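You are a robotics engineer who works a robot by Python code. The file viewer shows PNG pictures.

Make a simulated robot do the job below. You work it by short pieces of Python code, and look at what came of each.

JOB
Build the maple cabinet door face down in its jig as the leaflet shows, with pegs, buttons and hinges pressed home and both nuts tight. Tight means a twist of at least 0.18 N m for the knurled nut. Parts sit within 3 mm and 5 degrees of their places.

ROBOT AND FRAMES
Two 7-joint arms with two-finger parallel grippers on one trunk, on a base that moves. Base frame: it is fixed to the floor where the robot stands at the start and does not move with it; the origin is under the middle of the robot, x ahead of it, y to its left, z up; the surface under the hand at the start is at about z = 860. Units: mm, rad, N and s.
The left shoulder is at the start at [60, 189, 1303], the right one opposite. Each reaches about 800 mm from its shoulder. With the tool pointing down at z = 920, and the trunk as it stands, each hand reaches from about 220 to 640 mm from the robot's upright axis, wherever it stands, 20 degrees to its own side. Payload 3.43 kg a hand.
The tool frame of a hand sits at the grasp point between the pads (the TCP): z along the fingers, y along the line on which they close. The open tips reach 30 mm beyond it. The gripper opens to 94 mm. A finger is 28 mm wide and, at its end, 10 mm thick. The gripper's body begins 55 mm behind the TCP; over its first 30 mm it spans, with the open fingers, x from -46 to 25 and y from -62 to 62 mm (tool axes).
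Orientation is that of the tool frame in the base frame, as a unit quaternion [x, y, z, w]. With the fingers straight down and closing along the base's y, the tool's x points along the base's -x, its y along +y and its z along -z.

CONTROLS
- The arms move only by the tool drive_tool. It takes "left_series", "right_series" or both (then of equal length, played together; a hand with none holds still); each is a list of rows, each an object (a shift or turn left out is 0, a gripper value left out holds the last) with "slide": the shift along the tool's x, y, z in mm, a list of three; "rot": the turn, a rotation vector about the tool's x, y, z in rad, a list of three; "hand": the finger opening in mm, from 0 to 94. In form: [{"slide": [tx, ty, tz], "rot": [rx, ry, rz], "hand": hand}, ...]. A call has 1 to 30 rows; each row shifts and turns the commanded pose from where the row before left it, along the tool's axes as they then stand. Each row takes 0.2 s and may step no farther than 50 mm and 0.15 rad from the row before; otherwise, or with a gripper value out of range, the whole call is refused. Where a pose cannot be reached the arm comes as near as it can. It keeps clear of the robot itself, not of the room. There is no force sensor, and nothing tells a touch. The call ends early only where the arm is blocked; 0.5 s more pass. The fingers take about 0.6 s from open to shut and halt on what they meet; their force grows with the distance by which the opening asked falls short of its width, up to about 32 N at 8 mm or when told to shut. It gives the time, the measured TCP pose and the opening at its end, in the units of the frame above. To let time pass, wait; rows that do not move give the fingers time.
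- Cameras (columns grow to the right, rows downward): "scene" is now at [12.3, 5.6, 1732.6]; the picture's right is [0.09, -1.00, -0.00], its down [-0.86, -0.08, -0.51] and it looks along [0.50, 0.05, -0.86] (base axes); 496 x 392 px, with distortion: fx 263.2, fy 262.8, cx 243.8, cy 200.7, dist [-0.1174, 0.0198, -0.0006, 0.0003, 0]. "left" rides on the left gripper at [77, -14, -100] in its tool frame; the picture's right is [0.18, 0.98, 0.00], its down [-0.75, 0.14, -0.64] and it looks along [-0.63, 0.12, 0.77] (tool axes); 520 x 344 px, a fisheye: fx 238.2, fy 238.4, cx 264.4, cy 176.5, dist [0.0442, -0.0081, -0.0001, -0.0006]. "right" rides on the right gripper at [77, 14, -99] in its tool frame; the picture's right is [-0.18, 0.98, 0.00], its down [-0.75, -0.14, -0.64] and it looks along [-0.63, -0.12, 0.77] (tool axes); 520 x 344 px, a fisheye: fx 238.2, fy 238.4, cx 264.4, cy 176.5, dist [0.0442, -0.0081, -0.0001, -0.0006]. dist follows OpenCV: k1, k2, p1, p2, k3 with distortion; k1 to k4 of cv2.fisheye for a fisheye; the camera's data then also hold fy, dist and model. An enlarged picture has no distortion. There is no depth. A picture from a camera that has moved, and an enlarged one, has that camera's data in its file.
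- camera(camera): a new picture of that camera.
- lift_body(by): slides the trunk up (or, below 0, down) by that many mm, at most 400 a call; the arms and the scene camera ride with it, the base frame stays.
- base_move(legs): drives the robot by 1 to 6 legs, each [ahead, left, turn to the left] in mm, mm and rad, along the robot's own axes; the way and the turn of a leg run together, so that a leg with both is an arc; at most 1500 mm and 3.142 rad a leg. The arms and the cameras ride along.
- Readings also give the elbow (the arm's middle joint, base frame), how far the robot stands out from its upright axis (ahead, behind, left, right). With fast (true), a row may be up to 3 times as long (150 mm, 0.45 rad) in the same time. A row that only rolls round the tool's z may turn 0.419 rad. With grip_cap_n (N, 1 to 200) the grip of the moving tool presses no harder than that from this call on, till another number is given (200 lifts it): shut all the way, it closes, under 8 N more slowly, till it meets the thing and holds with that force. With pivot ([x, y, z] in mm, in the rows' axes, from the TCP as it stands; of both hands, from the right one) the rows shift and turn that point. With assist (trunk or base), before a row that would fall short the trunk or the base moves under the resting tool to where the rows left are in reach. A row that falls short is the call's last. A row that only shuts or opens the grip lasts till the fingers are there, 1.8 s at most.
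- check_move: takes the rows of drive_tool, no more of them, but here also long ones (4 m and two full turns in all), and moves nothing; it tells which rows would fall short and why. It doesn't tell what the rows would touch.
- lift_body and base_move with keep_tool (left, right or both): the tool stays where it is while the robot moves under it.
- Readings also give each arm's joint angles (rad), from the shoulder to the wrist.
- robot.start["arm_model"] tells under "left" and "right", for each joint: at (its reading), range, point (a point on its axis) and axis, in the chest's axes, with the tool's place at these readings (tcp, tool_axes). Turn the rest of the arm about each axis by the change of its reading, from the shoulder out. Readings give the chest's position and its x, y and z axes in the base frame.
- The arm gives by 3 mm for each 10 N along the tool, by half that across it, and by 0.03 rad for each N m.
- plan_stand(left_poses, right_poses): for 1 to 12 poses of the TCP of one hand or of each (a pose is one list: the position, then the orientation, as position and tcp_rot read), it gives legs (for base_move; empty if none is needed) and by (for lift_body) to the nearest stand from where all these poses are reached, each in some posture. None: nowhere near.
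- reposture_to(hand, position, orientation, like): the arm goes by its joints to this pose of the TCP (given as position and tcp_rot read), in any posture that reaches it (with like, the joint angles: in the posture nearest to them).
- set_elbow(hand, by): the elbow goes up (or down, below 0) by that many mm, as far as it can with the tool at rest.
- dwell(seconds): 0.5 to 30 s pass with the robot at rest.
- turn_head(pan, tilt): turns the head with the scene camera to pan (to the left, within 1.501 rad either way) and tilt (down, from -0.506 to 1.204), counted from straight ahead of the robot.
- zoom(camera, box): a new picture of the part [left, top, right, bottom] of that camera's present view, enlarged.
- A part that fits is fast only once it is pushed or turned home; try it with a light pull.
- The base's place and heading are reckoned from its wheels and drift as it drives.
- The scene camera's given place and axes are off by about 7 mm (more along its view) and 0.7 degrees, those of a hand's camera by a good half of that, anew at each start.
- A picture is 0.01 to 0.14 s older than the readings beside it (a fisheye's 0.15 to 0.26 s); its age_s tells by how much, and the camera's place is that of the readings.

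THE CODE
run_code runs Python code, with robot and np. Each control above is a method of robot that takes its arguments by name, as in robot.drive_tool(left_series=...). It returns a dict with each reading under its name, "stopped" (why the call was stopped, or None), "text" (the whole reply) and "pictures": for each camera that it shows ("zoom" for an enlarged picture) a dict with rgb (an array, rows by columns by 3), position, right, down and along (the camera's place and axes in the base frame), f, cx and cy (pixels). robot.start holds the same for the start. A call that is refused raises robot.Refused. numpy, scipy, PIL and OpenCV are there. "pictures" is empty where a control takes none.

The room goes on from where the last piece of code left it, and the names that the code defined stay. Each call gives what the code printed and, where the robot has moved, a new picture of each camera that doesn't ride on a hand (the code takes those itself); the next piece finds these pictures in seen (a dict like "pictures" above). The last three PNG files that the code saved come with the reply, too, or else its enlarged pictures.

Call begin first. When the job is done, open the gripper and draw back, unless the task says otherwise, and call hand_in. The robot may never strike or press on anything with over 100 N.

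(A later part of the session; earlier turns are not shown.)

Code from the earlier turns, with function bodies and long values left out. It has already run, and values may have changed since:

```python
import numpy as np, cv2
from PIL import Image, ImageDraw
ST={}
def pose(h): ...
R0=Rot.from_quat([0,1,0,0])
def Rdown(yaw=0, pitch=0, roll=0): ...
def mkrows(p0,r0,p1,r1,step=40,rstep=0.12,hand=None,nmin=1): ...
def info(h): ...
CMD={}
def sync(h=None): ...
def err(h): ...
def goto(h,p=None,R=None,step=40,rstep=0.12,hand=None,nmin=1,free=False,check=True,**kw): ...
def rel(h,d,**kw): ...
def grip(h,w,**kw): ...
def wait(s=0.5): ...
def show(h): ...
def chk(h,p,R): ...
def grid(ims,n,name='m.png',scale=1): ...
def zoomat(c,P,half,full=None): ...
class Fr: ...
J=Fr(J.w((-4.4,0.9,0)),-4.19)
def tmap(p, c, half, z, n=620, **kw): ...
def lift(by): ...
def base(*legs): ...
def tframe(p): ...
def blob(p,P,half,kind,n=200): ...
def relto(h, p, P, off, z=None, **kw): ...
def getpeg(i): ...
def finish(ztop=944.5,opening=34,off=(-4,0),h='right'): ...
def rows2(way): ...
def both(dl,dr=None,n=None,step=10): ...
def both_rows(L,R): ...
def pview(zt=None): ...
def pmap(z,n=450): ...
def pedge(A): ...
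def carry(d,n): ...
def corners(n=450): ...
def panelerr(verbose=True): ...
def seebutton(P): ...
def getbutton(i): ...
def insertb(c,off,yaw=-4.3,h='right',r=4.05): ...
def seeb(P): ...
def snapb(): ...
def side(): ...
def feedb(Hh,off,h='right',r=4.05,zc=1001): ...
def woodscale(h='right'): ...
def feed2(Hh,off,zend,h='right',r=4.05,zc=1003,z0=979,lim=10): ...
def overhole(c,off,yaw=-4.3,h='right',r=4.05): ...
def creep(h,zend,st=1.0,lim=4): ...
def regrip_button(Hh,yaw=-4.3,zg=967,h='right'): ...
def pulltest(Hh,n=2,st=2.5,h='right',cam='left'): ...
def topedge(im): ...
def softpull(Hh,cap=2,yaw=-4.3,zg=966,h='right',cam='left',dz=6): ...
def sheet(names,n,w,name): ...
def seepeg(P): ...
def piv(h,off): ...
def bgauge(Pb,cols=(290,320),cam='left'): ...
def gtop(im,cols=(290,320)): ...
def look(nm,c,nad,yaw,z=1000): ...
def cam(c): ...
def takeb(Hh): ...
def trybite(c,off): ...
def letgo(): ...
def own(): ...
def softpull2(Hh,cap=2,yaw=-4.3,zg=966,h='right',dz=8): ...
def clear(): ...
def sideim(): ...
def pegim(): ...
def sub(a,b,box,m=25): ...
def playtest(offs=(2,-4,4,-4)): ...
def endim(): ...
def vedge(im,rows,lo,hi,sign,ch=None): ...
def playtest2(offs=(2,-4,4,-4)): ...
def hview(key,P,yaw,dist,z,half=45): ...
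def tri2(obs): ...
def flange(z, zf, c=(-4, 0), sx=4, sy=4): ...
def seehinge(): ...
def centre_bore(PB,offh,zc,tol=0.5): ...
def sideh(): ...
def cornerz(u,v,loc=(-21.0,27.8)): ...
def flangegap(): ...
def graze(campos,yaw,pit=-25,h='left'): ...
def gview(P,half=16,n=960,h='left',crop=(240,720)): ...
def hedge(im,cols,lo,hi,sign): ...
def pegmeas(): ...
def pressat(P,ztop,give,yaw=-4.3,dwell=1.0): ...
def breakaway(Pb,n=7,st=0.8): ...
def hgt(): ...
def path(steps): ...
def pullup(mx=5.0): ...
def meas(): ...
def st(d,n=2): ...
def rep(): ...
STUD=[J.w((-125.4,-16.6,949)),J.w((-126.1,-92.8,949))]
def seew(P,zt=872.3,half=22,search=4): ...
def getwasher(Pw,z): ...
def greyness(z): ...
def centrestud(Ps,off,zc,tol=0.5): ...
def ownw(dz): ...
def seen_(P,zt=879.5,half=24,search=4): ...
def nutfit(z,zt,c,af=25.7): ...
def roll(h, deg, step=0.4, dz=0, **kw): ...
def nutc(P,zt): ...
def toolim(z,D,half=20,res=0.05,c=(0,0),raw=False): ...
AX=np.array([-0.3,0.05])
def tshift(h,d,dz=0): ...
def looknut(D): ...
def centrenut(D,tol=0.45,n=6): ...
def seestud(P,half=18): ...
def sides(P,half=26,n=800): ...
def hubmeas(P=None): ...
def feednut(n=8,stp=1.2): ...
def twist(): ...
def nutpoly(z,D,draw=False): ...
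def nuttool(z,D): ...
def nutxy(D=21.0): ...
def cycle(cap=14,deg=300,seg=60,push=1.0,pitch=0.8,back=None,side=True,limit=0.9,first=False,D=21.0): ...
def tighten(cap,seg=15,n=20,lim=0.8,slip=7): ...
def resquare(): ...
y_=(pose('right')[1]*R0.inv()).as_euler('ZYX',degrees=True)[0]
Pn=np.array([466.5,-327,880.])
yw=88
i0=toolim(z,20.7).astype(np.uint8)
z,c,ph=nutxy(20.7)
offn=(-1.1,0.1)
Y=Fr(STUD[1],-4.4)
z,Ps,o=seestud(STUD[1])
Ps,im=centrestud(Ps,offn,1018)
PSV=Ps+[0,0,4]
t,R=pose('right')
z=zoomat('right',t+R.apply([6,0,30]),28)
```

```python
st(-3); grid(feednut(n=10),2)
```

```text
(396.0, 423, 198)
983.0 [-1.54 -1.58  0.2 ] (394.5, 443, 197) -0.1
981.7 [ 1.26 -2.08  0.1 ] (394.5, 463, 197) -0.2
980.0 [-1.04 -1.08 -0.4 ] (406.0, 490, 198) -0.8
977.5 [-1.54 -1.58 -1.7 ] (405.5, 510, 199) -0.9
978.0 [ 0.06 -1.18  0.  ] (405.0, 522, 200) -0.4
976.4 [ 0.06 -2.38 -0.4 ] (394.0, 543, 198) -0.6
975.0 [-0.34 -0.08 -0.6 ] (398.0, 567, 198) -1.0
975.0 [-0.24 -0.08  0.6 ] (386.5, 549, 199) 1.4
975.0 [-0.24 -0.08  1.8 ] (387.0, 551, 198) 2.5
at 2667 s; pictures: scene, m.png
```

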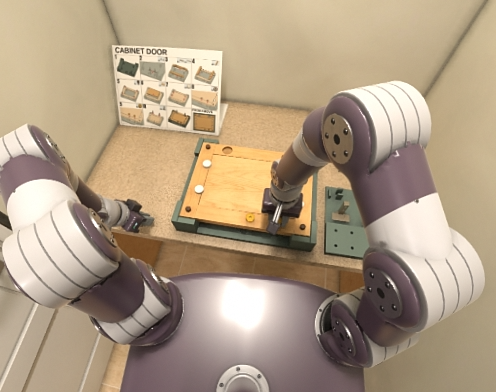

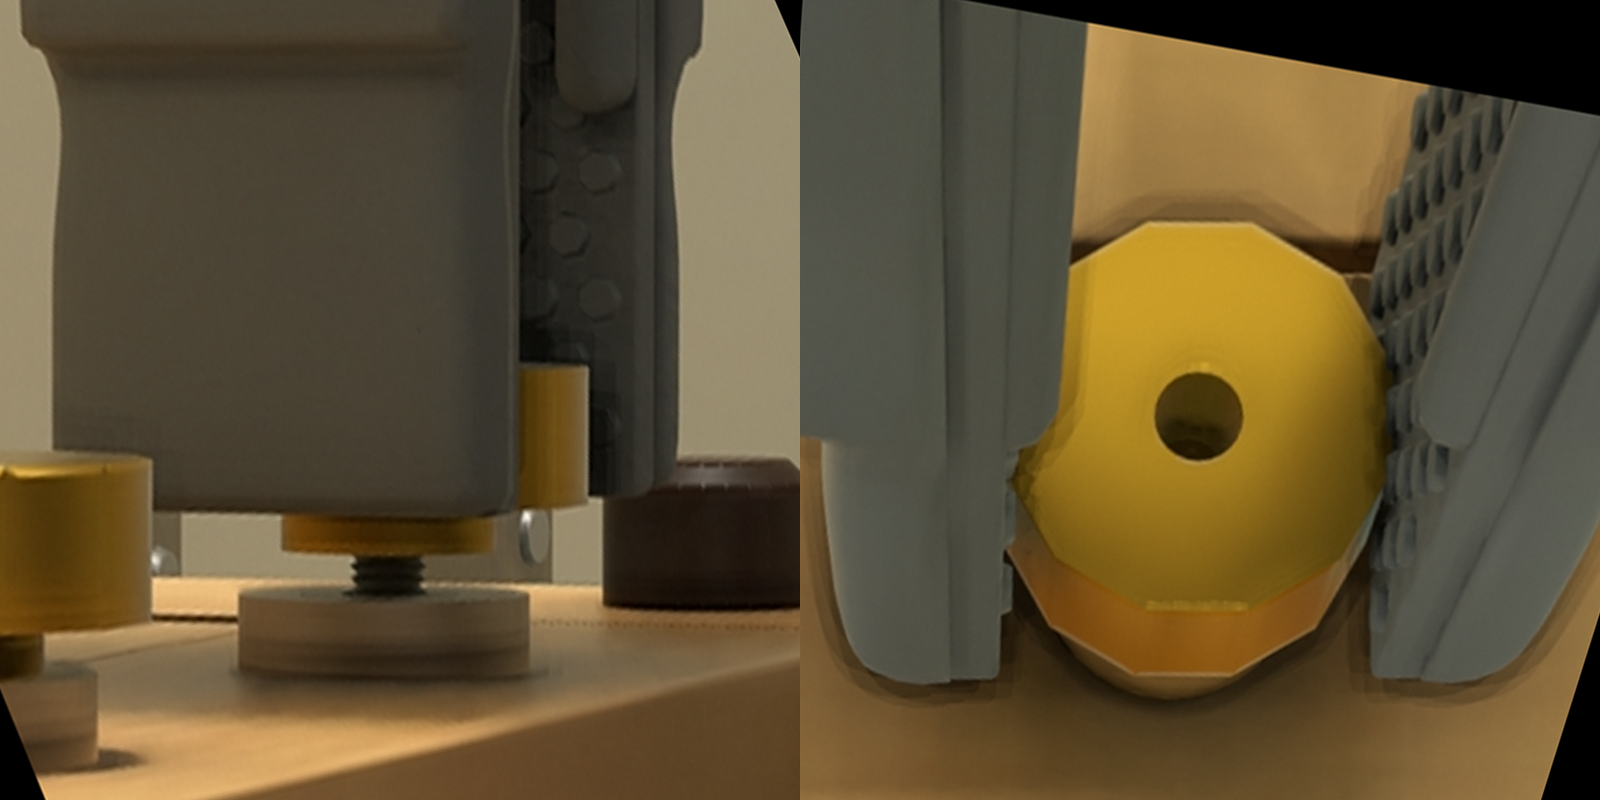

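```python
roll('right',120,step=0.25); wait(); info('right')
def cyc(cap=24,D=20.7):
    st(1.0); grip('right',34,grip_cap_n=200); wait(); roll('right',-300); wait()
    z,c,ph=nutxy(D); txt=' nut %s %.1f'%(c,ph)
    for k in range(2):
        if np.hypot(*(c-AX))<0.8: break
        assert np.hypot(*(c-AX))<4,c
        tshift('right',(c-AX)*0.7); z,c,ph=nutxy(D); txt+=' -> %s'%c
    grip('right',0,grip_cap_n=cap); wait(0.5); st(-1.0); log=[]
    for k in range(5):
        roll('right',60,step=0.22); wait(); z,c,ph=nutxy(D); log.append((twist(),round(float(ph),1)))
        if k==2: st(-0.6)
        if abs(ph)>5: break
    print(txt,log,pose('right')[0][2],err('right')[0],'q7',ST['right_joint angles'][6]); return abs(ph)>5
st(0.6); ims=[]
for k in range(3):
    if cyc(): break
    ims.append(sides(PSV,n=600))
grid(ims,3)
```

```text
q [-0.431, 0.222, 0.679, 1.887, 0.0, 0.356, 2.59] elbow [193.6, -28.5, 1422.4] chest [-28.9, 90.3, 1195.2] out [420.0, 242.0, 443.0, 275.0]
 nut [ 0.9  -0.46] -0.1 -> [-1.06  0.02] [(0.2, -0.5), (0.26, -0.3), (-0.12, -0.8), (0.04, -0.6), (0.0, -0.3)] 974.8 [-2.33 -1.81  1.6 ] q7 2.613
 nut [-0.38  0.54] -0.4 [(0.2, -0.7), (0.0, -0.2), (0.11, -0.2), (-0.12, 0.1), (0.0, -0.1)] 974.4 [-1.23 -0.71  1.8 ] q7 2.615
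 nut [-0.46 -0.09] -0.0 [(-0.06, 0.1), (0.0, 0.2), (-0.01, -0.2), (0.2, 0.3), (0.0, 0.4)] 971.7 [-0.03 -0.31 -0.3 ] q7 2.611
at 2728 s; pictures: scene, m.png
```

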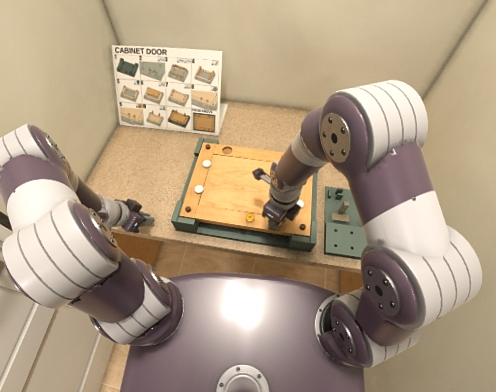

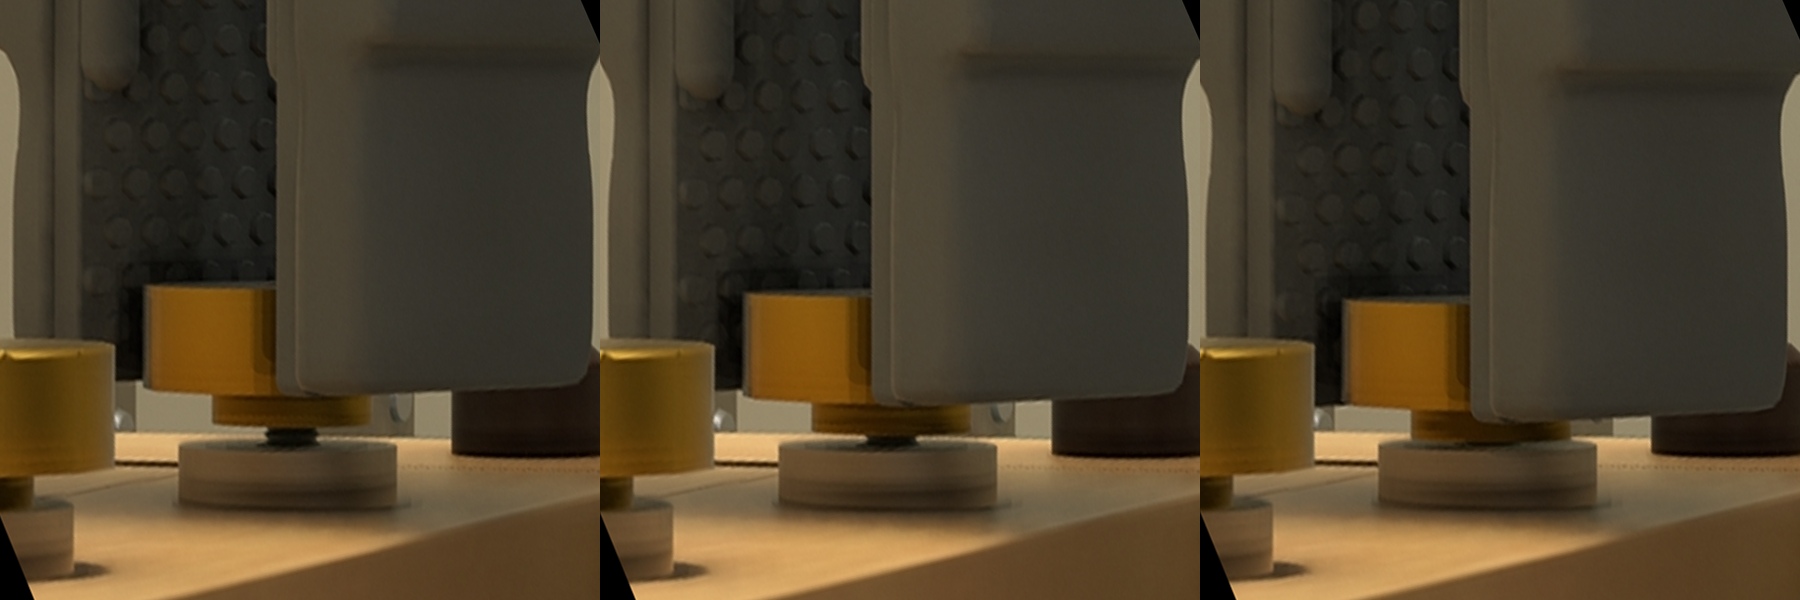

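```python
st(0.8); print(cyc())
st(1.0); grip('right',34,grip_cap_n=200); wait(); roll('right',-300); wait(); resquare(); i0=sides(PSV)
z=tighten(200,seg=12,n=26,lim=2.0,slip=7)
grid([sides(PSV),toolim(z,21).astype(np.uint8)],2)
```

```text
nut [-1.08  0.57] 0.4 -> [-1.07  0.6 ] -> [0.36 0.37] [(0.3, 0.3), (-0.1, 0.4), (0.11, 0.5), (0.04, 0.7), (0.0, 0.5)] 973.7 [ 0.15 -0.57  1.5 ] q7 2.597
False
open [-0.92  0.11] 0.0799999999999983
square [-0.92  0.1 ] 0.0600000000000005
0.14 0.13000000000000078
[(0.4, 24.4, -0.1), (0.15, 24.4, -0.3), (0.4, 24.4, 0.2), (0.43, 24.4, 0.7), (0.28, 24.4, 0.6), (0.19, 24.4, 0.2), (0.17, 24.4, 0.7), (0.25, 24.4, 0.2), (0.21, 24.4, 0.3), (0.33, 24.4, 0.7), (0.33, 24.4, 0.7), (0.32, 24.4, 0.3), (0.31, 24.4, 0.5), (0.41, 24.4, 0.5), (0.14, 24.4, 0.5), (0.51, 24.4, 0.4), (0.15, 24.4, 0.8), (0.51, 24.4, 0.8), (0.07, 24.4, 1.7), (0.53, 24.4, 2.7), (0.35, 24.5, 4.1), (0.49, 24.5, 4.8), (0.57, 24.4, 5.4), (0.46, 24.7, 13.3)] [-0.85 -1.67  0.2 ] q7 2.381
at 2788 s; pictures: scene, m.png
```

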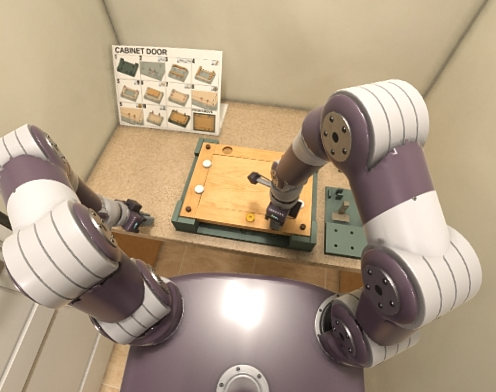

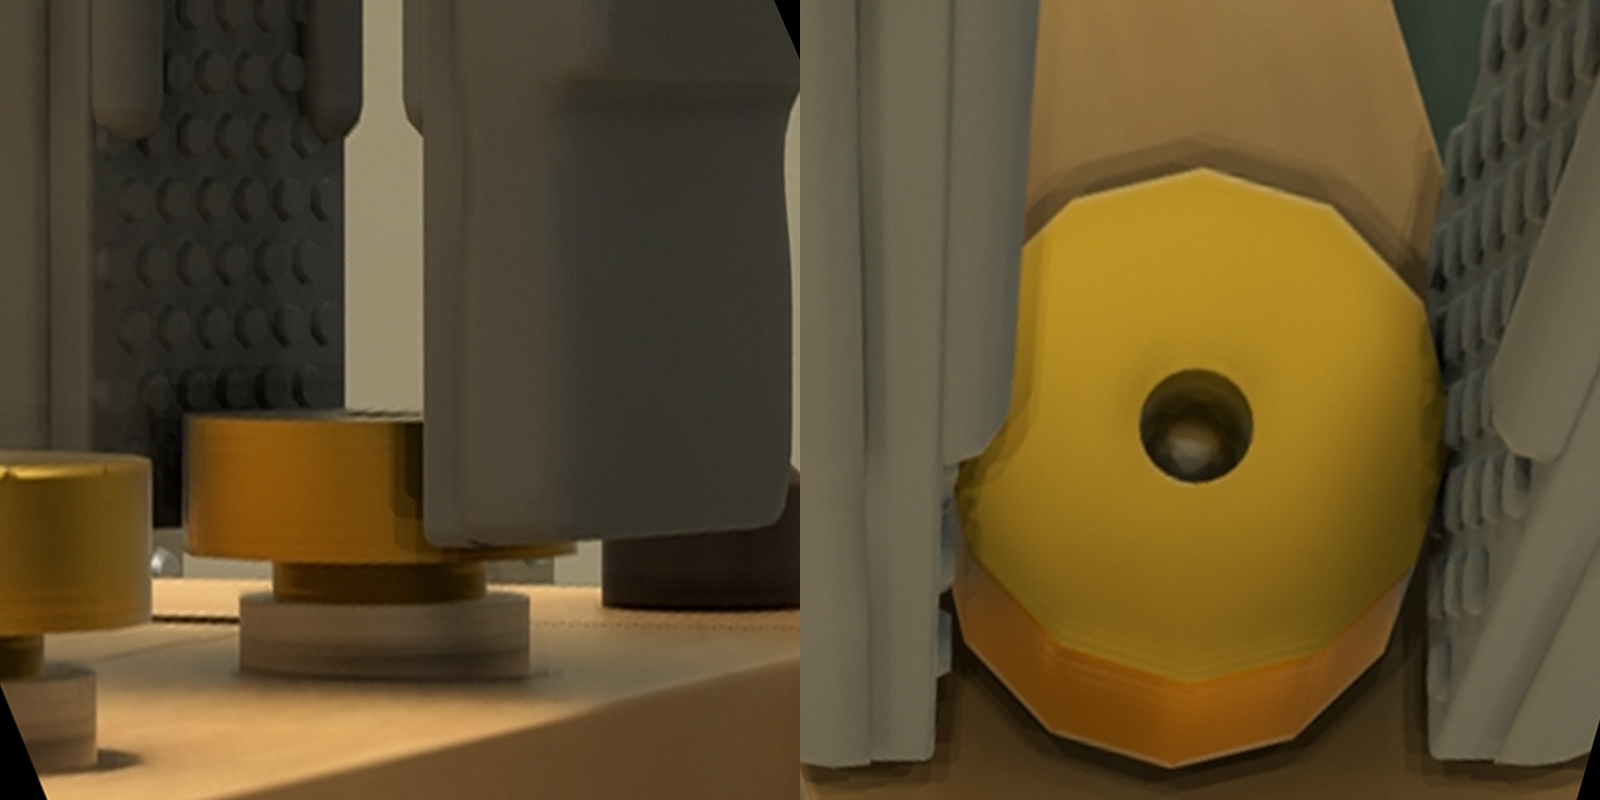

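```python
import inspect
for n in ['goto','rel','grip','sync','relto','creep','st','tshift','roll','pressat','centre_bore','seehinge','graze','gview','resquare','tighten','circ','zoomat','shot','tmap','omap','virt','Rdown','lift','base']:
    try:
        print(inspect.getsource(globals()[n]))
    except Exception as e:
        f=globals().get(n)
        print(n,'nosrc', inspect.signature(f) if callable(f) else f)
info()
```

```text
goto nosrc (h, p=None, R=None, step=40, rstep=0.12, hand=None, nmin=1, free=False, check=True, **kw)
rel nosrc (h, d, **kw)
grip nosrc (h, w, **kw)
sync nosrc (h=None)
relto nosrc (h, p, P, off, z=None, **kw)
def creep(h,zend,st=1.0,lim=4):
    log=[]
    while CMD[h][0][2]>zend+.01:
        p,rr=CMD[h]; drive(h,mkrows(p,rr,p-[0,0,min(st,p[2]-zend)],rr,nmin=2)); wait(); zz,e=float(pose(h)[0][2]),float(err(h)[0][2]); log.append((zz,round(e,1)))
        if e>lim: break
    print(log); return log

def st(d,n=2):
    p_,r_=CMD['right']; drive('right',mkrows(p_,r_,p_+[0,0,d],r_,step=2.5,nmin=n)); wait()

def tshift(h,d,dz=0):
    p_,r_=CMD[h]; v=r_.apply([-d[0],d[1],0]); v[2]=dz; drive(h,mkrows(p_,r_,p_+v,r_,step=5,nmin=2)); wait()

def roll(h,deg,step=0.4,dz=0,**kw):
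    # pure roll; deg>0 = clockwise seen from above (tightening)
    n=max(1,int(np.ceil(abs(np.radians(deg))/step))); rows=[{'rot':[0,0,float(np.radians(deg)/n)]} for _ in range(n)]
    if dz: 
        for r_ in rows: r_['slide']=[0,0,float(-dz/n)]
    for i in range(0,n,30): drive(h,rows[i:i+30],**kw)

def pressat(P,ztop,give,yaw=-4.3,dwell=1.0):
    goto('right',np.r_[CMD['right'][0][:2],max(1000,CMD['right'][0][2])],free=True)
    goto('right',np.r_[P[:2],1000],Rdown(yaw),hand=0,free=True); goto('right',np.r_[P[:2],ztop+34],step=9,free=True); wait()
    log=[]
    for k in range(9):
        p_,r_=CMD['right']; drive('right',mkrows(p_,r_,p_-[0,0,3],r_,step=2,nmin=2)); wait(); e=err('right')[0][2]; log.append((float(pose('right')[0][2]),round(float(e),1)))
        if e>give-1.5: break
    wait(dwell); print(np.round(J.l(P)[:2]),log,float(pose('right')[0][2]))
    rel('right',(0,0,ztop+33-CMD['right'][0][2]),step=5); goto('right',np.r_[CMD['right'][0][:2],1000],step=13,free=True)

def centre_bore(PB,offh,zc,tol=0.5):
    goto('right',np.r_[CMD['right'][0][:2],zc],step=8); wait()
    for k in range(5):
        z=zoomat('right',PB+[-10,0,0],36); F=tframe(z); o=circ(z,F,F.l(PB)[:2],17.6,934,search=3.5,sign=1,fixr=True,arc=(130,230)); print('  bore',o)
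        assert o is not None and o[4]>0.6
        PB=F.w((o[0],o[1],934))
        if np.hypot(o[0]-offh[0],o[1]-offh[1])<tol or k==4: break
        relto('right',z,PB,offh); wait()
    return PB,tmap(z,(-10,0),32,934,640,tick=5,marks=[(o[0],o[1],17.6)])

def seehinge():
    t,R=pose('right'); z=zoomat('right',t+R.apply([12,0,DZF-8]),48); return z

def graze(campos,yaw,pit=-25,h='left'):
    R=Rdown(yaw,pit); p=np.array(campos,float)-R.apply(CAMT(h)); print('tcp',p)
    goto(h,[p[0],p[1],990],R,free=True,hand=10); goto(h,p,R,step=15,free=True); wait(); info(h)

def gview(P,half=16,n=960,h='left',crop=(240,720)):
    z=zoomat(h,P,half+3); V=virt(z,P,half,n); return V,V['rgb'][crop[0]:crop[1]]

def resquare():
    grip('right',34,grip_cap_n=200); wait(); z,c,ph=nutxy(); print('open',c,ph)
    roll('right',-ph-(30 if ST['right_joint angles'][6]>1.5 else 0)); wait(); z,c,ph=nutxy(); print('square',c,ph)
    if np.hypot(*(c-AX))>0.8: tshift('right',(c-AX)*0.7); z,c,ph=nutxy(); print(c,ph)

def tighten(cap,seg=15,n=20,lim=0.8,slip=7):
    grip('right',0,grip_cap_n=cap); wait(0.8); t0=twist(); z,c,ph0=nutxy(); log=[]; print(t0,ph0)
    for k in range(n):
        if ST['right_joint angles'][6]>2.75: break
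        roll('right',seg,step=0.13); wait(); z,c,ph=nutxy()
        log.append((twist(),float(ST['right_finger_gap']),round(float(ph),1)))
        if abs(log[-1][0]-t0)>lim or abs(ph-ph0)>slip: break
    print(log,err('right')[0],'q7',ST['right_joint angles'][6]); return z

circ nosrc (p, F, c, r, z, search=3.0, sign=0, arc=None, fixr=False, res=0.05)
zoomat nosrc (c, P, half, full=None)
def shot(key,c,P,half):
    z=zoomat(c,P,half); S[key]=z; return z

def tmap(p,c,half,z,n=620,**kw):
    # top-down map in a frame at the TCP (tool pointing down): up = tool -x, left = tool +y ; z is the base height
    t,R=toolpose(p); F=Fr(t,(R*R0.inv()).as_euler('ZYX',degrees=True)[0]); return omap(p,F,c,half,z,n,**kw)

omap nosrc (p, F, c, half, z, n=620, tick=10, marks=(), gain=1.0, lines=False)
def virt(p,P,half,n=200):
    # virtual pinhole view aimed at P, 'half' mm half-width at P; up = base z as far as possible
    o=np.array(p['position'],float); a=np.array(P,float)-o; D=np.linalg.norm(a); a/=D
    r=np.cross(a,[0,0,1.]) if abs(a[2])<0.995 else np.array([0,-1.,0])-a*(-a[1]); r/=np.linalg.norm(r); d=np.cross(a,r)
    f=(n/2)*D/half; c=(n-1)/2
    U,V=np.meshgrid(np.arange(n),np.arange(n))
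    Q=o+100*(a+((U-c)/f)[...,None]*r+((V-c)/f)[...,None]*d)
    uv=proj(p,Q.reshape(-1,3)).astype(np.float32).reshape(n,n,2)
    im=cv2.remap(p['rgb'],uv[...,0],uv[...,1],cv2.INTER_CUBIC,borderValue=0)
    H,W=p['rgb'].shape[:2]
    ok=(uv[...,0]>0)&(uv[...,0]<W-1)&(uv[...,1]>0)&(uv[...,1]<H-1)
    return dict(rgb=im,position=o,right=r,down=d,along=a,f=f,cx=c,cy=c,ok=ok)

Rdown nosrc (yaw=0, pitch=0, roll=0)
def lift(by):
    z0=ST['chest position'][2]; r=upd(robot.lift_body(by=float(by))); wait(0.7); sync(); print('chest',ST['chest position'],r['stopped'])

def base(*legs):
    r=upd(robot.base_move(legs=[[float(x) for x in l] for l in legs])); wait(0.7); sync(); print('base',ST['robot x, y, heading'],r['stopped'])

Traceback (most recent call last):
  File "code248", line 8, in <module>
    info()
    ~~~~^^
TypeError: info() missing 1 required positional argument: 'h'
at 2788 s; pictures: none, as the robot has not moved
```

```python
info('right'); info('left')
grip('right',34,grip_cap_n=200); wait(); sync('right'); info('right')
z,c,ph=nutxy(); print(c,ph,AX)
import PIL.Image as I
I.fromarray(z['rgb']).save('a.png')
```

```text
q [-0.429, 0.243, 0.653, 1.901, -0.003, 0.346, 2.381] elbow [198.7, -26.0, 1421.6] chest [-28.6, 89.9, 1195.1] out [406.0, 242.0, 443.0, 275.0]
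   q [0.785, 0.185, 1.162, 1.597, 1.363, 0.436, -2.677] elbow [165.3, 412.0, 1349.4] chest [-28.6, 89.9, 1195.1] out [406.0, 242.0, 443.0, 275.0]
   q [-0.431, 0.243, 0.653, 1.901, -0.005, 0.346, 2.393] elbow [196.8, -23.7, 1422.0] chest [-28.3, 89.9, 1195.1] out [407.0, 242.0, 443.0, 275.0]
[-1.38  0.2 ] 13.869999999999997 [-0.3   0.05]
at 2790 s; pictures: scene, a.png
```

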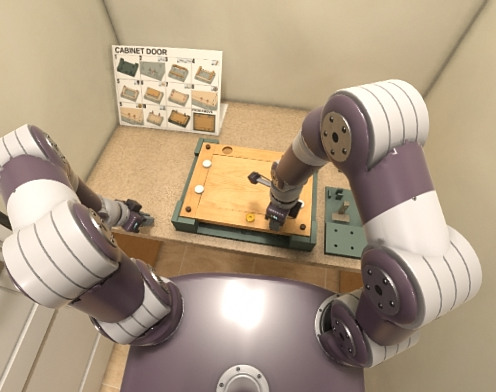

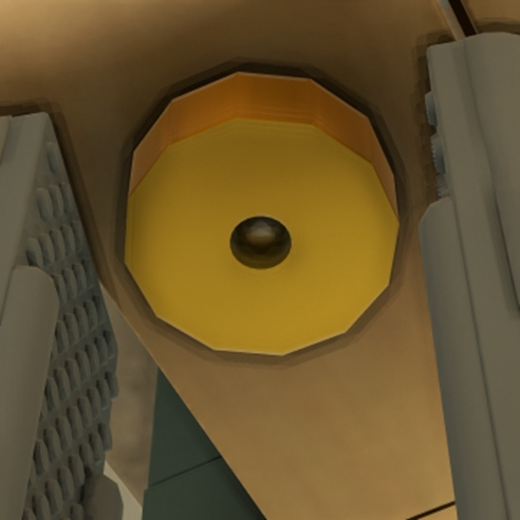

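```python
resquare()
z=tighten(200,seg=5,n=8,lim=3,slip=9)
I.fromarray(z['rgb']).save('a.png')
```

```text
open [-1.4  0.2] 14.32
square [-1.2  -0.08] -0.5600000000000023
[-1.17  0.02] -0.5300000000000011
0.13 -0.5600000000000005
[(0.36, 24.2, 3.0), (0.45, 24.6, 5.0), (0.24, 24.7, 9.5)] [ 2.12  0.25 -0.5 ] q7 1.878
at 2798 s; pictures: scene, a.png
```

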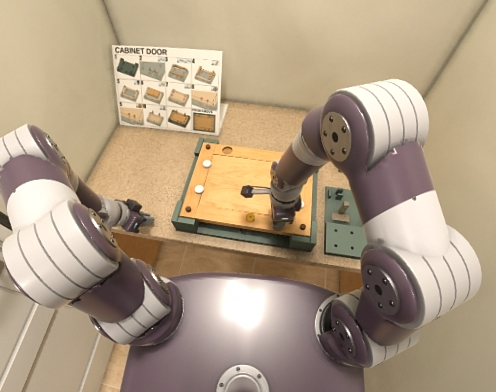

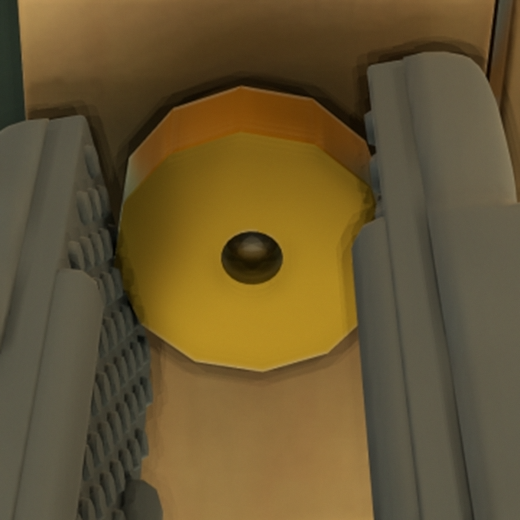

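```python
log=[]
for k in range(6):
    roll('right',5,step=0.13); wait(); z,c,ph=nutxy(); log.append((twist(),float(ST['right_finger_gap']),round(float(ph),1)))
print(log, err('right'))
I.fromarray(z['rgb']).save('a.png')
```

```text
[(0.54, 24.5, 13.3), (0.27, 24.5, -12.2), (0.24, 24.5, -8.2), (0.36, 24.2, -2.6), (0.61, 24.2, 1.5), (0.68, 24.6, 5.2)] (array([ 1.32, -0.25,  0.1 ]), array([0.  , 0.  , 0.68]))
at 2804 s; pictures: scene, a.png
```

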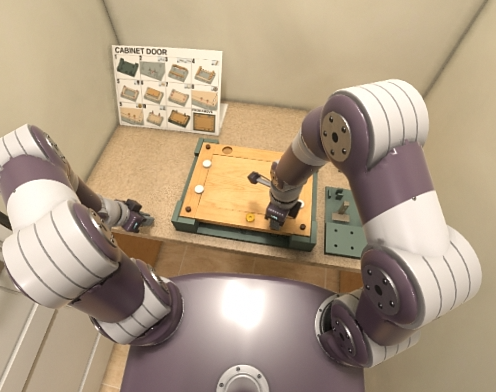

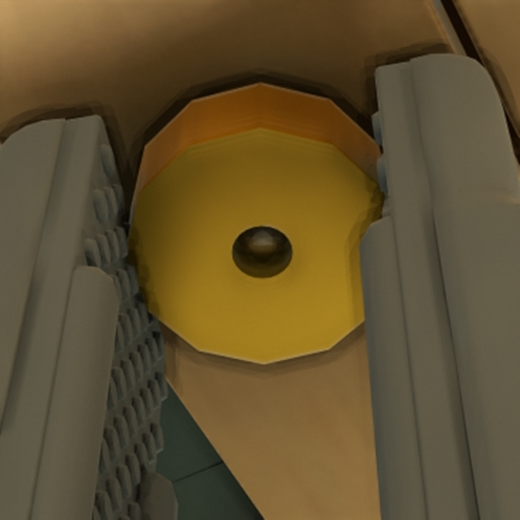

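```python
resquare()
grip('right',0,grip_cap_n=200); wait(0.8); z,c,ph0=nutxy(); log=[(twist(),round(float(ph0),1))]
for k in range(8):
    roll('right',5,step=0.13); wait(); z,c,ph=nutxy(); log.append((twist(),float(ST['right_finger_gap']),round(float(ph),1)))
print(log, err('right'),ST['right_joint angles'][6])
I.fromarray(z['rgb']).save('a.png')
```

```text
open [-1.12 -0.01] 5.620000000000001
square [-0.77  0.06] -0.29999999999999716
[(0.4, -0.7), (0.76, 24.4, 3.8), (0.49, 24.7, 8.3), (0.54, 24.4, 11.9), (0.52, 24.4, -14.1), (0.72, 24.9, -9.4), (0.24, 24.2, -3.8), (0.57, 24.1, -0.5), (0.42, 24.2, 3.9)] (array([ 0.32, -0.25, -0.4 ]), array([ 0.44, -0.26,  0.42])) 2.459
at 2816 s; pictures: scene, a.png
```

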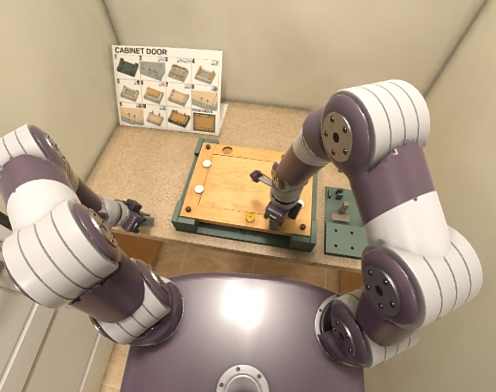

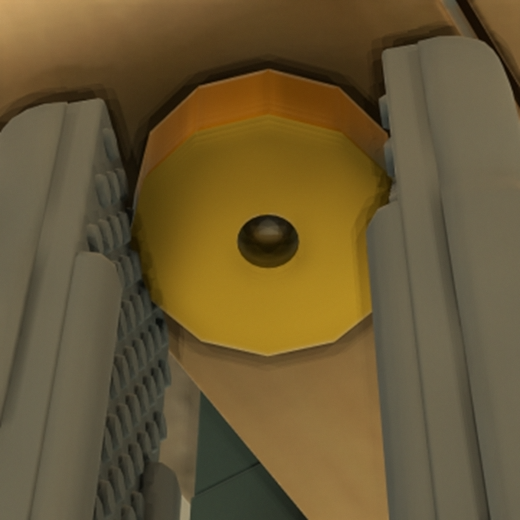

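```python
def yawnow(): 
    return float((pose('right')[1]*R0.inv()).as_euler('ZYX',degrees=True)[0])
wait(); a=(yawnow(),list(ST['right_joint angles']),nutxy()[2])
grip('right',34,grip_cap_n=200); wait(); b=(yawnow(),list(ST['right_joint angles']),nutxy()[2])
print(a);print(b)
# unloaded reference of the same steps
roll('right',-45); wait()
log=[]
for k in range(9):
    roll('right',5,step=0.13); wait(); log.append((twist(),round(float(nutxy()[2]),1)))
print(log,ST['right_joint angles'][6],yawnow())
```

```text
(-117.16799416155368, [-0.429, 0.239, 0.656, 1.906, 0.009, 0.335, 2.461], np.float64(3.990000000000002))
(-117.16799416155368, [-0.429, 0.239, 0.654, 1.906, 0.007, 0.339, 2.461], np.float64(4.27))
[(0.31, -5.6), (0.03, -0.6), (0.57, 4.5), (0.38, 9.4), (0.2, 14.7), (0.72, -10.9), (0.18, -5.0), (0.31, -0.7), (0.01, 4.7)] 2.471 -117.4829785726291
at 2829 s; pictures: scene, 6471_zoom.png, 6475_zoom.png, 6479_zoom.png
```

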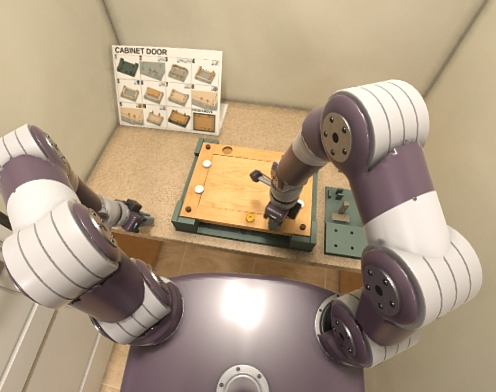

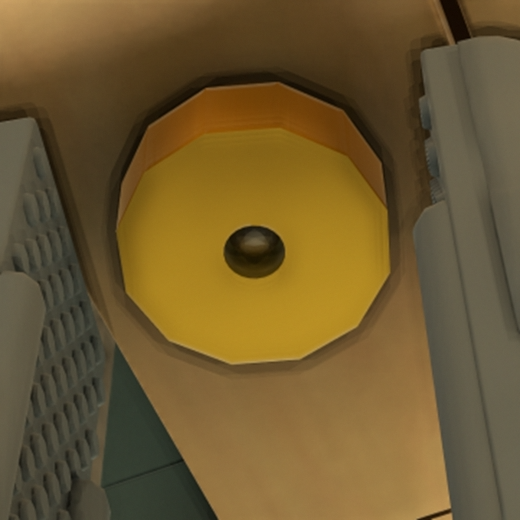

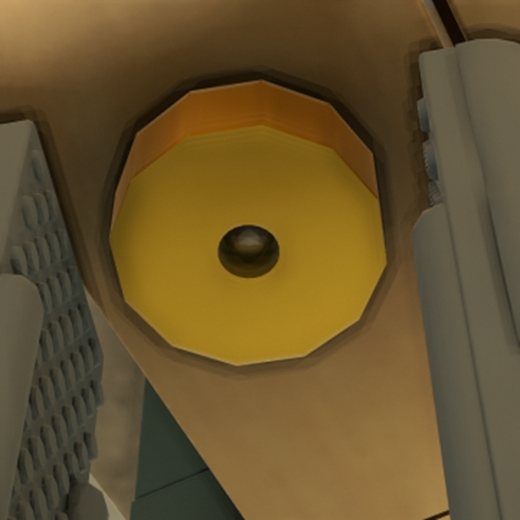

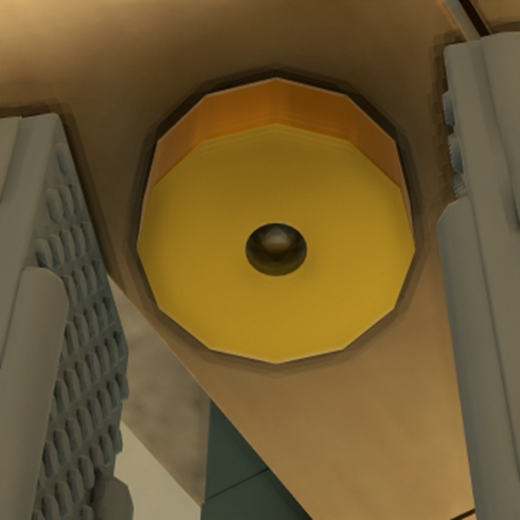

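```python
roll('right',-34.7); wait(); sync('right'); z,c,ph=nutxy(); print(c,ph,pose('right')[0])
grip('right',0,grip_cap_n=200); wait(0.8)
z0=zoomat('right',pose('right')[0]+[0,0,-25],22); ims=[z0['rgb']]
log=[]
for k in range(8):
    st(-1.5); e=err('right')[0]; log.append((float(pose('right')[0][2]),round(float(e[2]),1),float(ST['right_finger_gap'])))
    if e[2]>10 or pose('right')[0][2]<967: break
print(log)
z1=zoomat('right',pose('right')[0]+[0,0,-25],22); ims.append(z1['rgb'])
I.fromarray(np.hstack(ims)).save('a.png')
```

```text
[-1.28  0.01] -0.4399999999999977 [310.5  27.3 971.6]
[(971.8, 1.7, 24.2), (971.8, 3.2, 24.2), (971.8, 4.7, 24.2), (971.7, 6.1, 24.2), (971.5, 7.4, 24.2), (970.6, 8.0, 24.2), (970.0, 8.9, 24.2), (968.2, 8.6, 24.2)]
at 2840 s; pictures: scene, a.png
```

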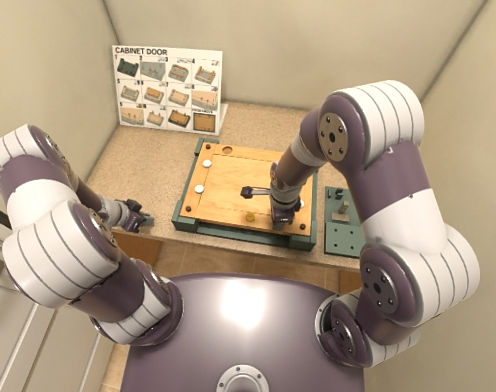

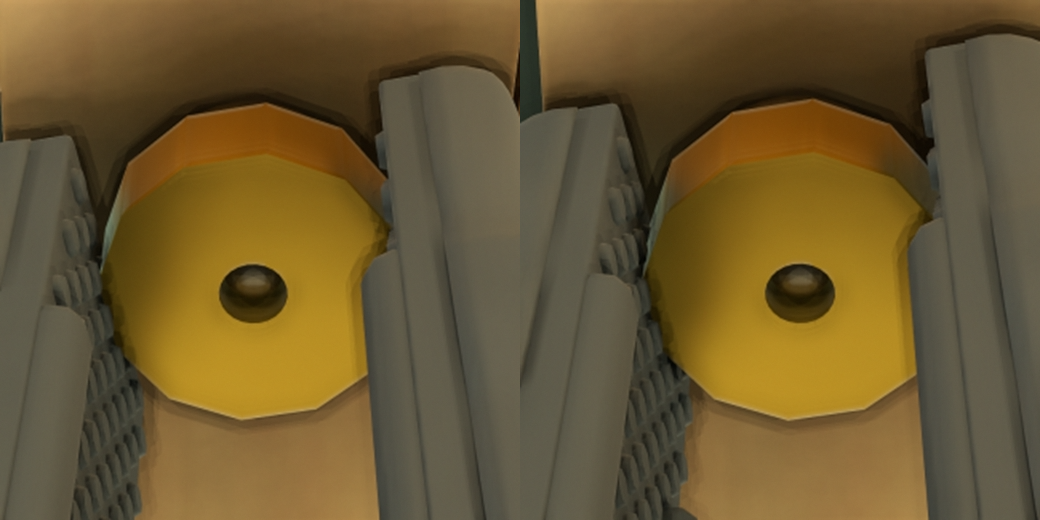

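```python
st(8); grip('right',34,grip_cap_n=200); wait(); sync('right'); print(pose('right')[0])
z,c,ph=nutxy(); print(c,ph)
grip('right',0,grip_cap_n=200); wait(0.8); z,c,ph0=nutxy(); log=[(twist(),round(float(ph0),1))]
for k in range(8):
    roll('right',5,step=0.13); wait(); z,c,ph=nutxy(); log.append((twist(),float(ST['right_finger_gap']),round(float(ph),1)))
print(log, err('right'),ST['right_joint angles'][6])
I.fromarray(z['rgb']).save('a.png')
```

```text
[310.6  28.3 969.8]
[1.21 0.41] -0.10999999999999943
[(0.09, -0.2), (0.46, 24.2, 3.1), (0.28, 24.6, 8.1), (0.57, 24.7, 11.4), (0.53, 24.7, -14.1), (0.46, 24.7, -9.1), (0.28, 24.3, -3.2), (0.38, 24.2, 0.0), (0.19, 24.4, 4.6)] (array([0. , 0.1, 0.6]), array([-0.05, -0.14,  0.19])) 2.58
at 2852 s; pictures: scene, a.png
```

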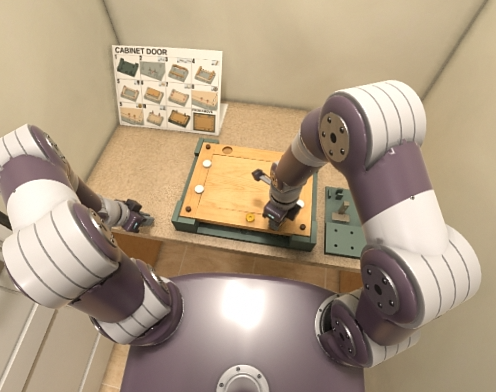

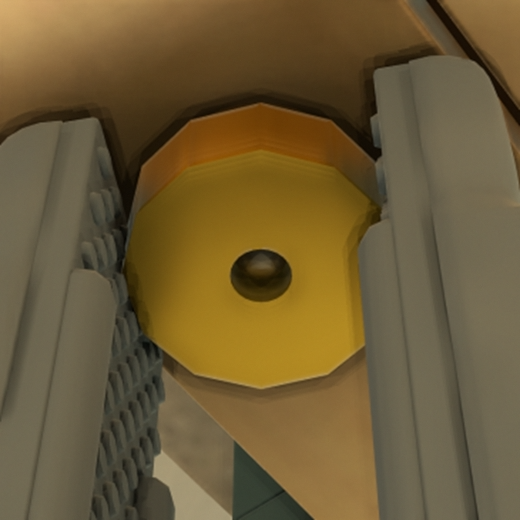

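```python
grip('right',36,grip_cap_n=200); wait(); sync('right')
goto('right',np.r_[CMD['right'][0][:2],1000],step=10); wait()
PL=J.w((-125.4,-16.6,951)); print(PL, STUD)
goto('right',np.r_[PL[:2],1000],Rdown(-70),free=True); wait(); info('right')
goto('right',np.r_[PL[:2],990],step=10); wait()
t,R=pose('right'); z=zoomat('right',np.r_[PL[:2],951],30)
I.fromarray(tmap(z,(0,0),26,951,620,tick=5) if isinstance(tmap(z,(0,0),26,951,620,tick=5),np.ndarray) else np.array(tmap(z,(0,0),26,951,620,tick=5))).save('a.png')
```

```text
[315.68 104.63 951.  ] [array([315.2 , 103.94, 949.  ]), array([309.73,  29.39, 949.  ])]
   q [-0.627, 0.288, 0.567, 1.784, -0.005, 0.494, 1.847] elbow [182.8, 8.5, 1423.6] chest [-28.1, 90.3, 1193.9] out [398.0, 242.0, 443.0, 279.0]
at 2859 s; pictures: scene, a.png
```

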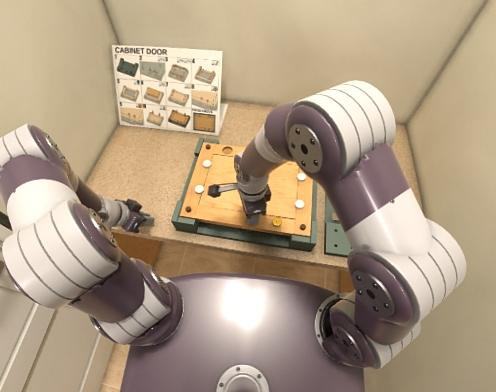

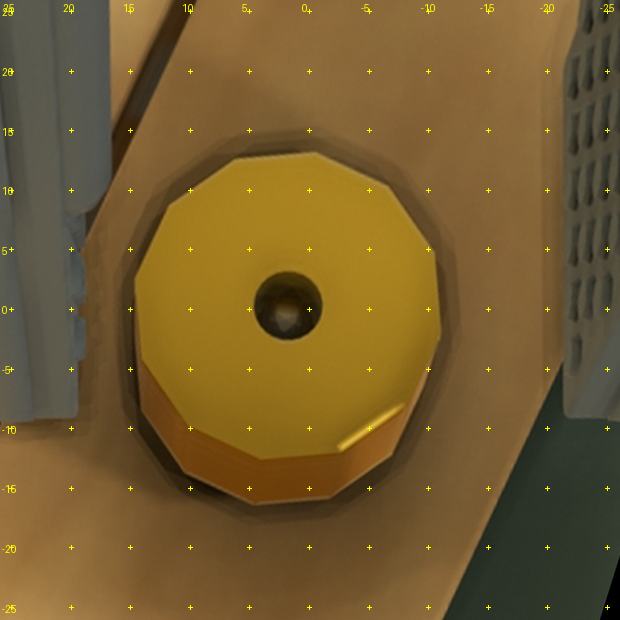

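```python
tshift('right',(0,1.2))
goto('right',np.r_[CMD['right'][0][:2],970.5],step=6); wait(); print(pose('right')[0])
resquare()
grip('right',0,grip_cap_n=200); wait(0.8); z,c,ph0=nutxy(); log=[(twist(),round(float(ph0),1))]
for k in range(8):
    if ST['right_joint angles'][6]>2.75: break
    roll('right',5,step=0.13); wait(); z,c,ph=nutxy(); log.append((twist(),float(ST['right_finger_gap']),round(float(ph),1)))
print(log, err('right'),ST['right_joint angles'][6])
I.fromarray(z['rgb']).save('a.png')
```

```text
[316.4 104.6 970.8]
open [0.73 0.35] 5.399999999999999
square [ 1.57 -0.05] -0.9399999999999995
[-0.11 -0.88] -0.9700000000000006
[(0.25, -0.8), (0.22, 24.4, 3.1), (0.17, 24.5, 6.4), (0.55, 24.8, 9.6), (0.17, 24.8, 14.1), (0.51, 24.8, -11.6), (0.42, 24.5, -6.8), (0.2, 24.1, -1.1), (0.43, 24.1, 2.4)] (array([-0.54,  0.56, -1.6 ]), array([-0.25, -0.  ,  0.43])) 1.922
at 2875 s; pictures: scene, a.png
```

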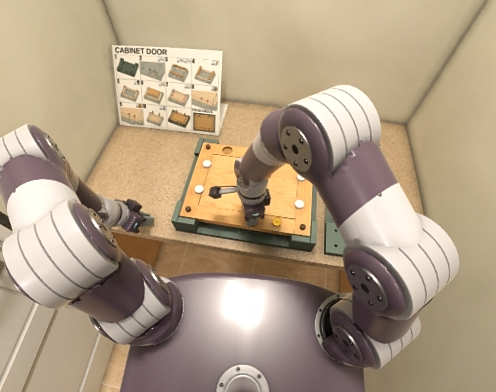

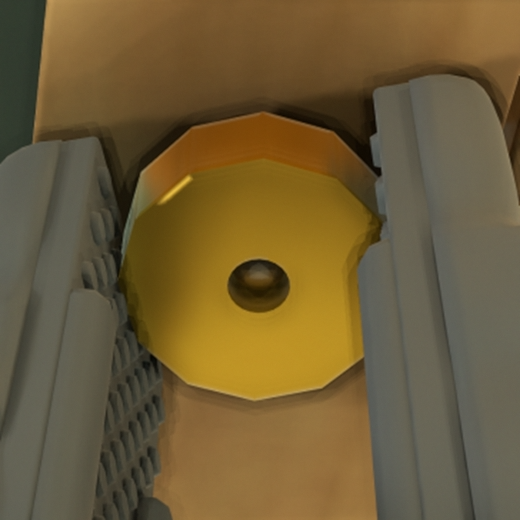

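```python
log=[]
for k in range(7):
    if ST['right_joint angles'][6]>2.7: break
    roll('right',5,step=0.13); wait(); z,c,ph=nutxy(); log.append((twist(),float(ST['right_finger_gap']),round(float(ph),1)))
print(log)
grip('right',38,grip_cap_n=200); wait(); sync('right')
goto('right',np.r_[CMD['right'][0][:2],1030],step=12); wait()
sync('left'); goto('left',np.r_[CMD['left'][0][:2],1040],step=20,free=True); goto('left',[320,400,1070],Rdown(0),hand=94,free=True); wait(); info('left')
goto('right',[383,-183,1040],Rdown(-4.4),hand=40,free=True); wait(); info('right')
z=zoomat('right',np.array([386,-230,890.]),110); I.fromarray(z['rgb']).save('a.png')
```

```text
[(0.13, 24.4, 7.6), (0.01, 24.6, 10.8), (0.31, 24.6, 14.7), (0.21, 24.6, -10.5), (0.18, 24.5, -5.3), (0.2, 24.5, -1.1), (0.21, 24.6, 3.0)]
   q [0.4, 0.197, 0.255, 2.093, -0.007, 0.593, -0.386] elbow [154.3, 326.3, 1479.2] chest [-28.1, 90.7, 1195.7] out [409.0, 242.0, 374.0, 279.0]
   q [0.225, 0.225, 0.541, 1.731, -0.002, 0.642, -0.148] elbow [197.1, -138.5, 1441.2] chest [-29.1, 89.5, 1196.2] out [462.0, 242.0, 374.0, 319.0]
at 2895 s; pictures: scene, a.png
```

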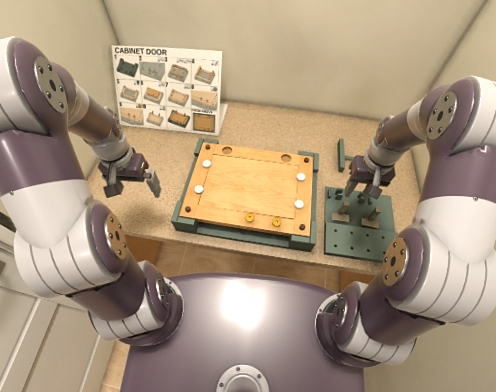

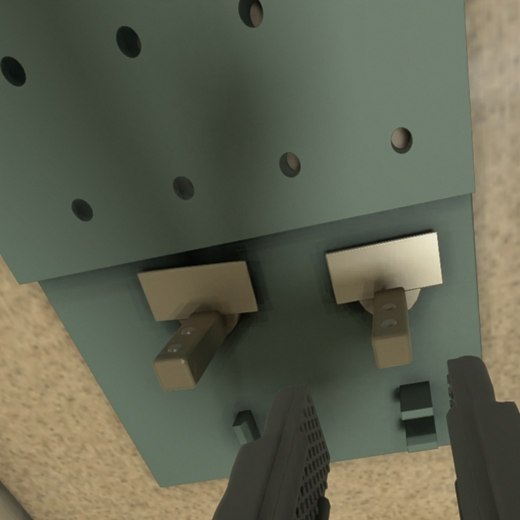

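```python
lift(45); base((110,25,0)); info('right'); info('left')
PBR=J.w((119.3,-104,934)); PBL=J.w((121,97,934)); print(PBR,PBL)
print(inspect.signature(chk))
for P in [np.r_[PBR[:2]+[7,0],1045],np.r_[PBR[:2]+[7,0],995],np.r_[PBL[:2]+[7,0],1075],np.r_[PBL[:2]+[7,0],995],np.array([392,-183,948.]),np.array([386,-278,948.]),np.array([386,-278,1060.])]:
    p_,r_=CMD['right']; rows=mkrows(p_,r_,P,Rdown(-4.5),step=40)
    r=robot.check_move(right_series=rows[:30]); print(P,r['text'][:200])
```

```text
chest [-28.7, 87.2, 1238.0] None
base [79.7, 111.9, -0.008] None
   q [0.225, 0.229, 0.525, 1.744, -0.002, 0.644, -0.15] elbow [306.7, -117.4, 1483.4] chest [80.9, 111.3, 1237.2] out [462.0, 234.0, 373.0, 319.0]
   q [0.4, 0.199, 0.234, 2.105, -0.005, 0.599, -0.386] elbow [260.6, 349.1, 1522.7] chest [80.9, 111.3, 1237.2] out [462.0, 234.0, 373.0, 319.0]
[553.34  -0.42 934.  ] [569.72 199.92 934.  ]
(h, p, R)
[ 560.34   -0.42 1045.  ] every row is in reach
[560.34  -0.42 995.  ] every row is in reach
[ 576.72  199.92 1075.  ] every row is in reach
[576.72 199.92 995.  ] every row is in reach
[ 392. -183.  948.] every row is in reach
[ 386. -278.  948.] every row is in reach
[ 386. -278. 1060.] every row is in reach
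at 2899 s; pictures: scene
```

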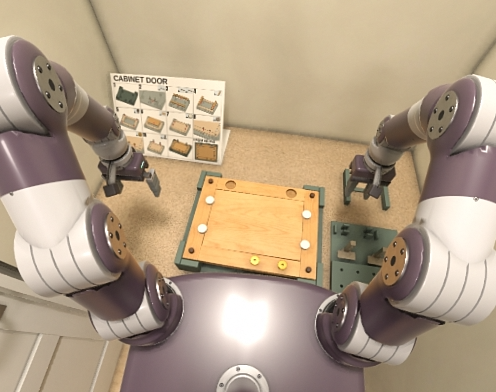

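```python
goto('right',[392,-184,1040],Rdown(-4.4),hand=40,free=True); wait()
goto('right',[392,-184,990],step=15); wait(); info('right')
z=zoomat('right',np.array([385,-184,885.]),55)
def im(x): return x if isinstance(x,I.Image) else I.fromarray(np.asarray(x))
im(tmap(z,(-10,0),40,877.5,720,tick=5)).save('a.png'); I.fromarray(z['rgb']).save('b.png'); print(tframe(z).w((0,0,0)))
```

```text
q [0.394, 0.208, 0.777, 1.95, 0.01, 0.204, -0.339] elbow [307.5, -147.1, 1451.0] chest [81.1, 111.2, 1237.2] out [402.0, 234.0, 373.0, 344.0]
[ 392.34 -183.87    0.  ]
at 2902 s; pictures: scene, a.png, b.png
```

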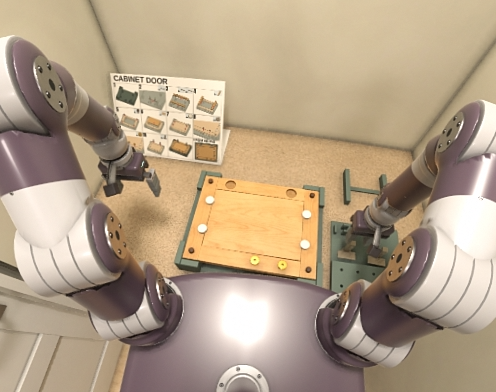

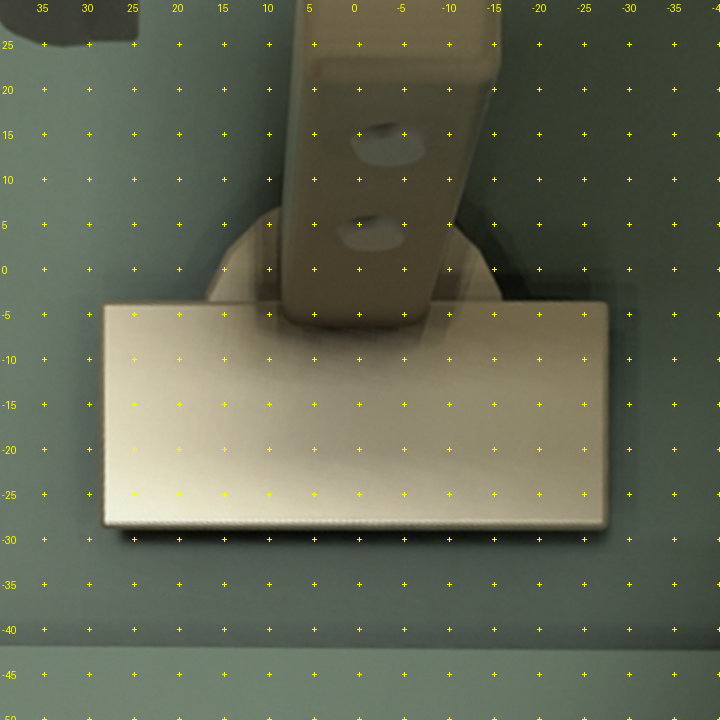

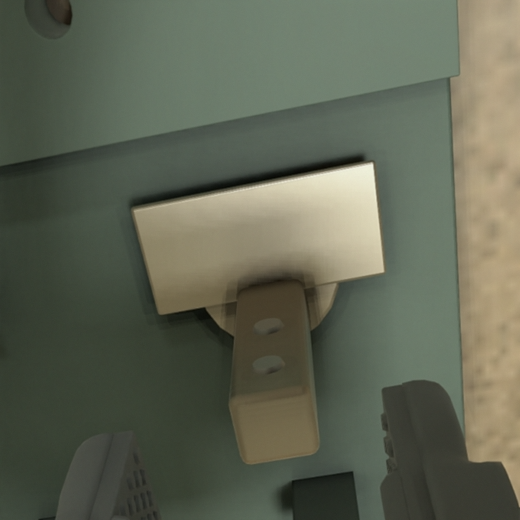

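```python
goto('right',np.r_[CMD['right'][0][:2],948],step=9); wait(); print(pose('right')[0])
z=seehinge(); a=im(tmap(z,(-10,0),36,877.5,620,tick=5))
grip('right',0,grip_cap_n=200); wait(0.8); print(ST['right_finger_gap'],pose('right')[0]); zg=pose('right')[0][2]
z=seehinge(); b=im(tmap(z,(-10,0),36,877.5,620,tick=5))
goto('right',np.r_[CMD['right'][0][:2],975],step=6); goto('right',np.r_[CMD['right'][0][:2],1060],step=18); wait()
z=seehinge(); t=pose('right')[0]; c=im(tmap(z,(-10,0),36,t[2]-(zg-877.5),620,tick=5)); print(t,ST['right_finger_gap'])
I.fromarray(np.hstack([np.array(a),np.array(b)])).save('a.png'); c.save('b.png')
```

```text
[ 393.3 -184.1  947.2]
15.3 [ 392.8 -182.7  948.1]
[ 394.2 -184.7 1060.5] 15.3
at 2909 s; pictures: scene, a.png, b.png
```

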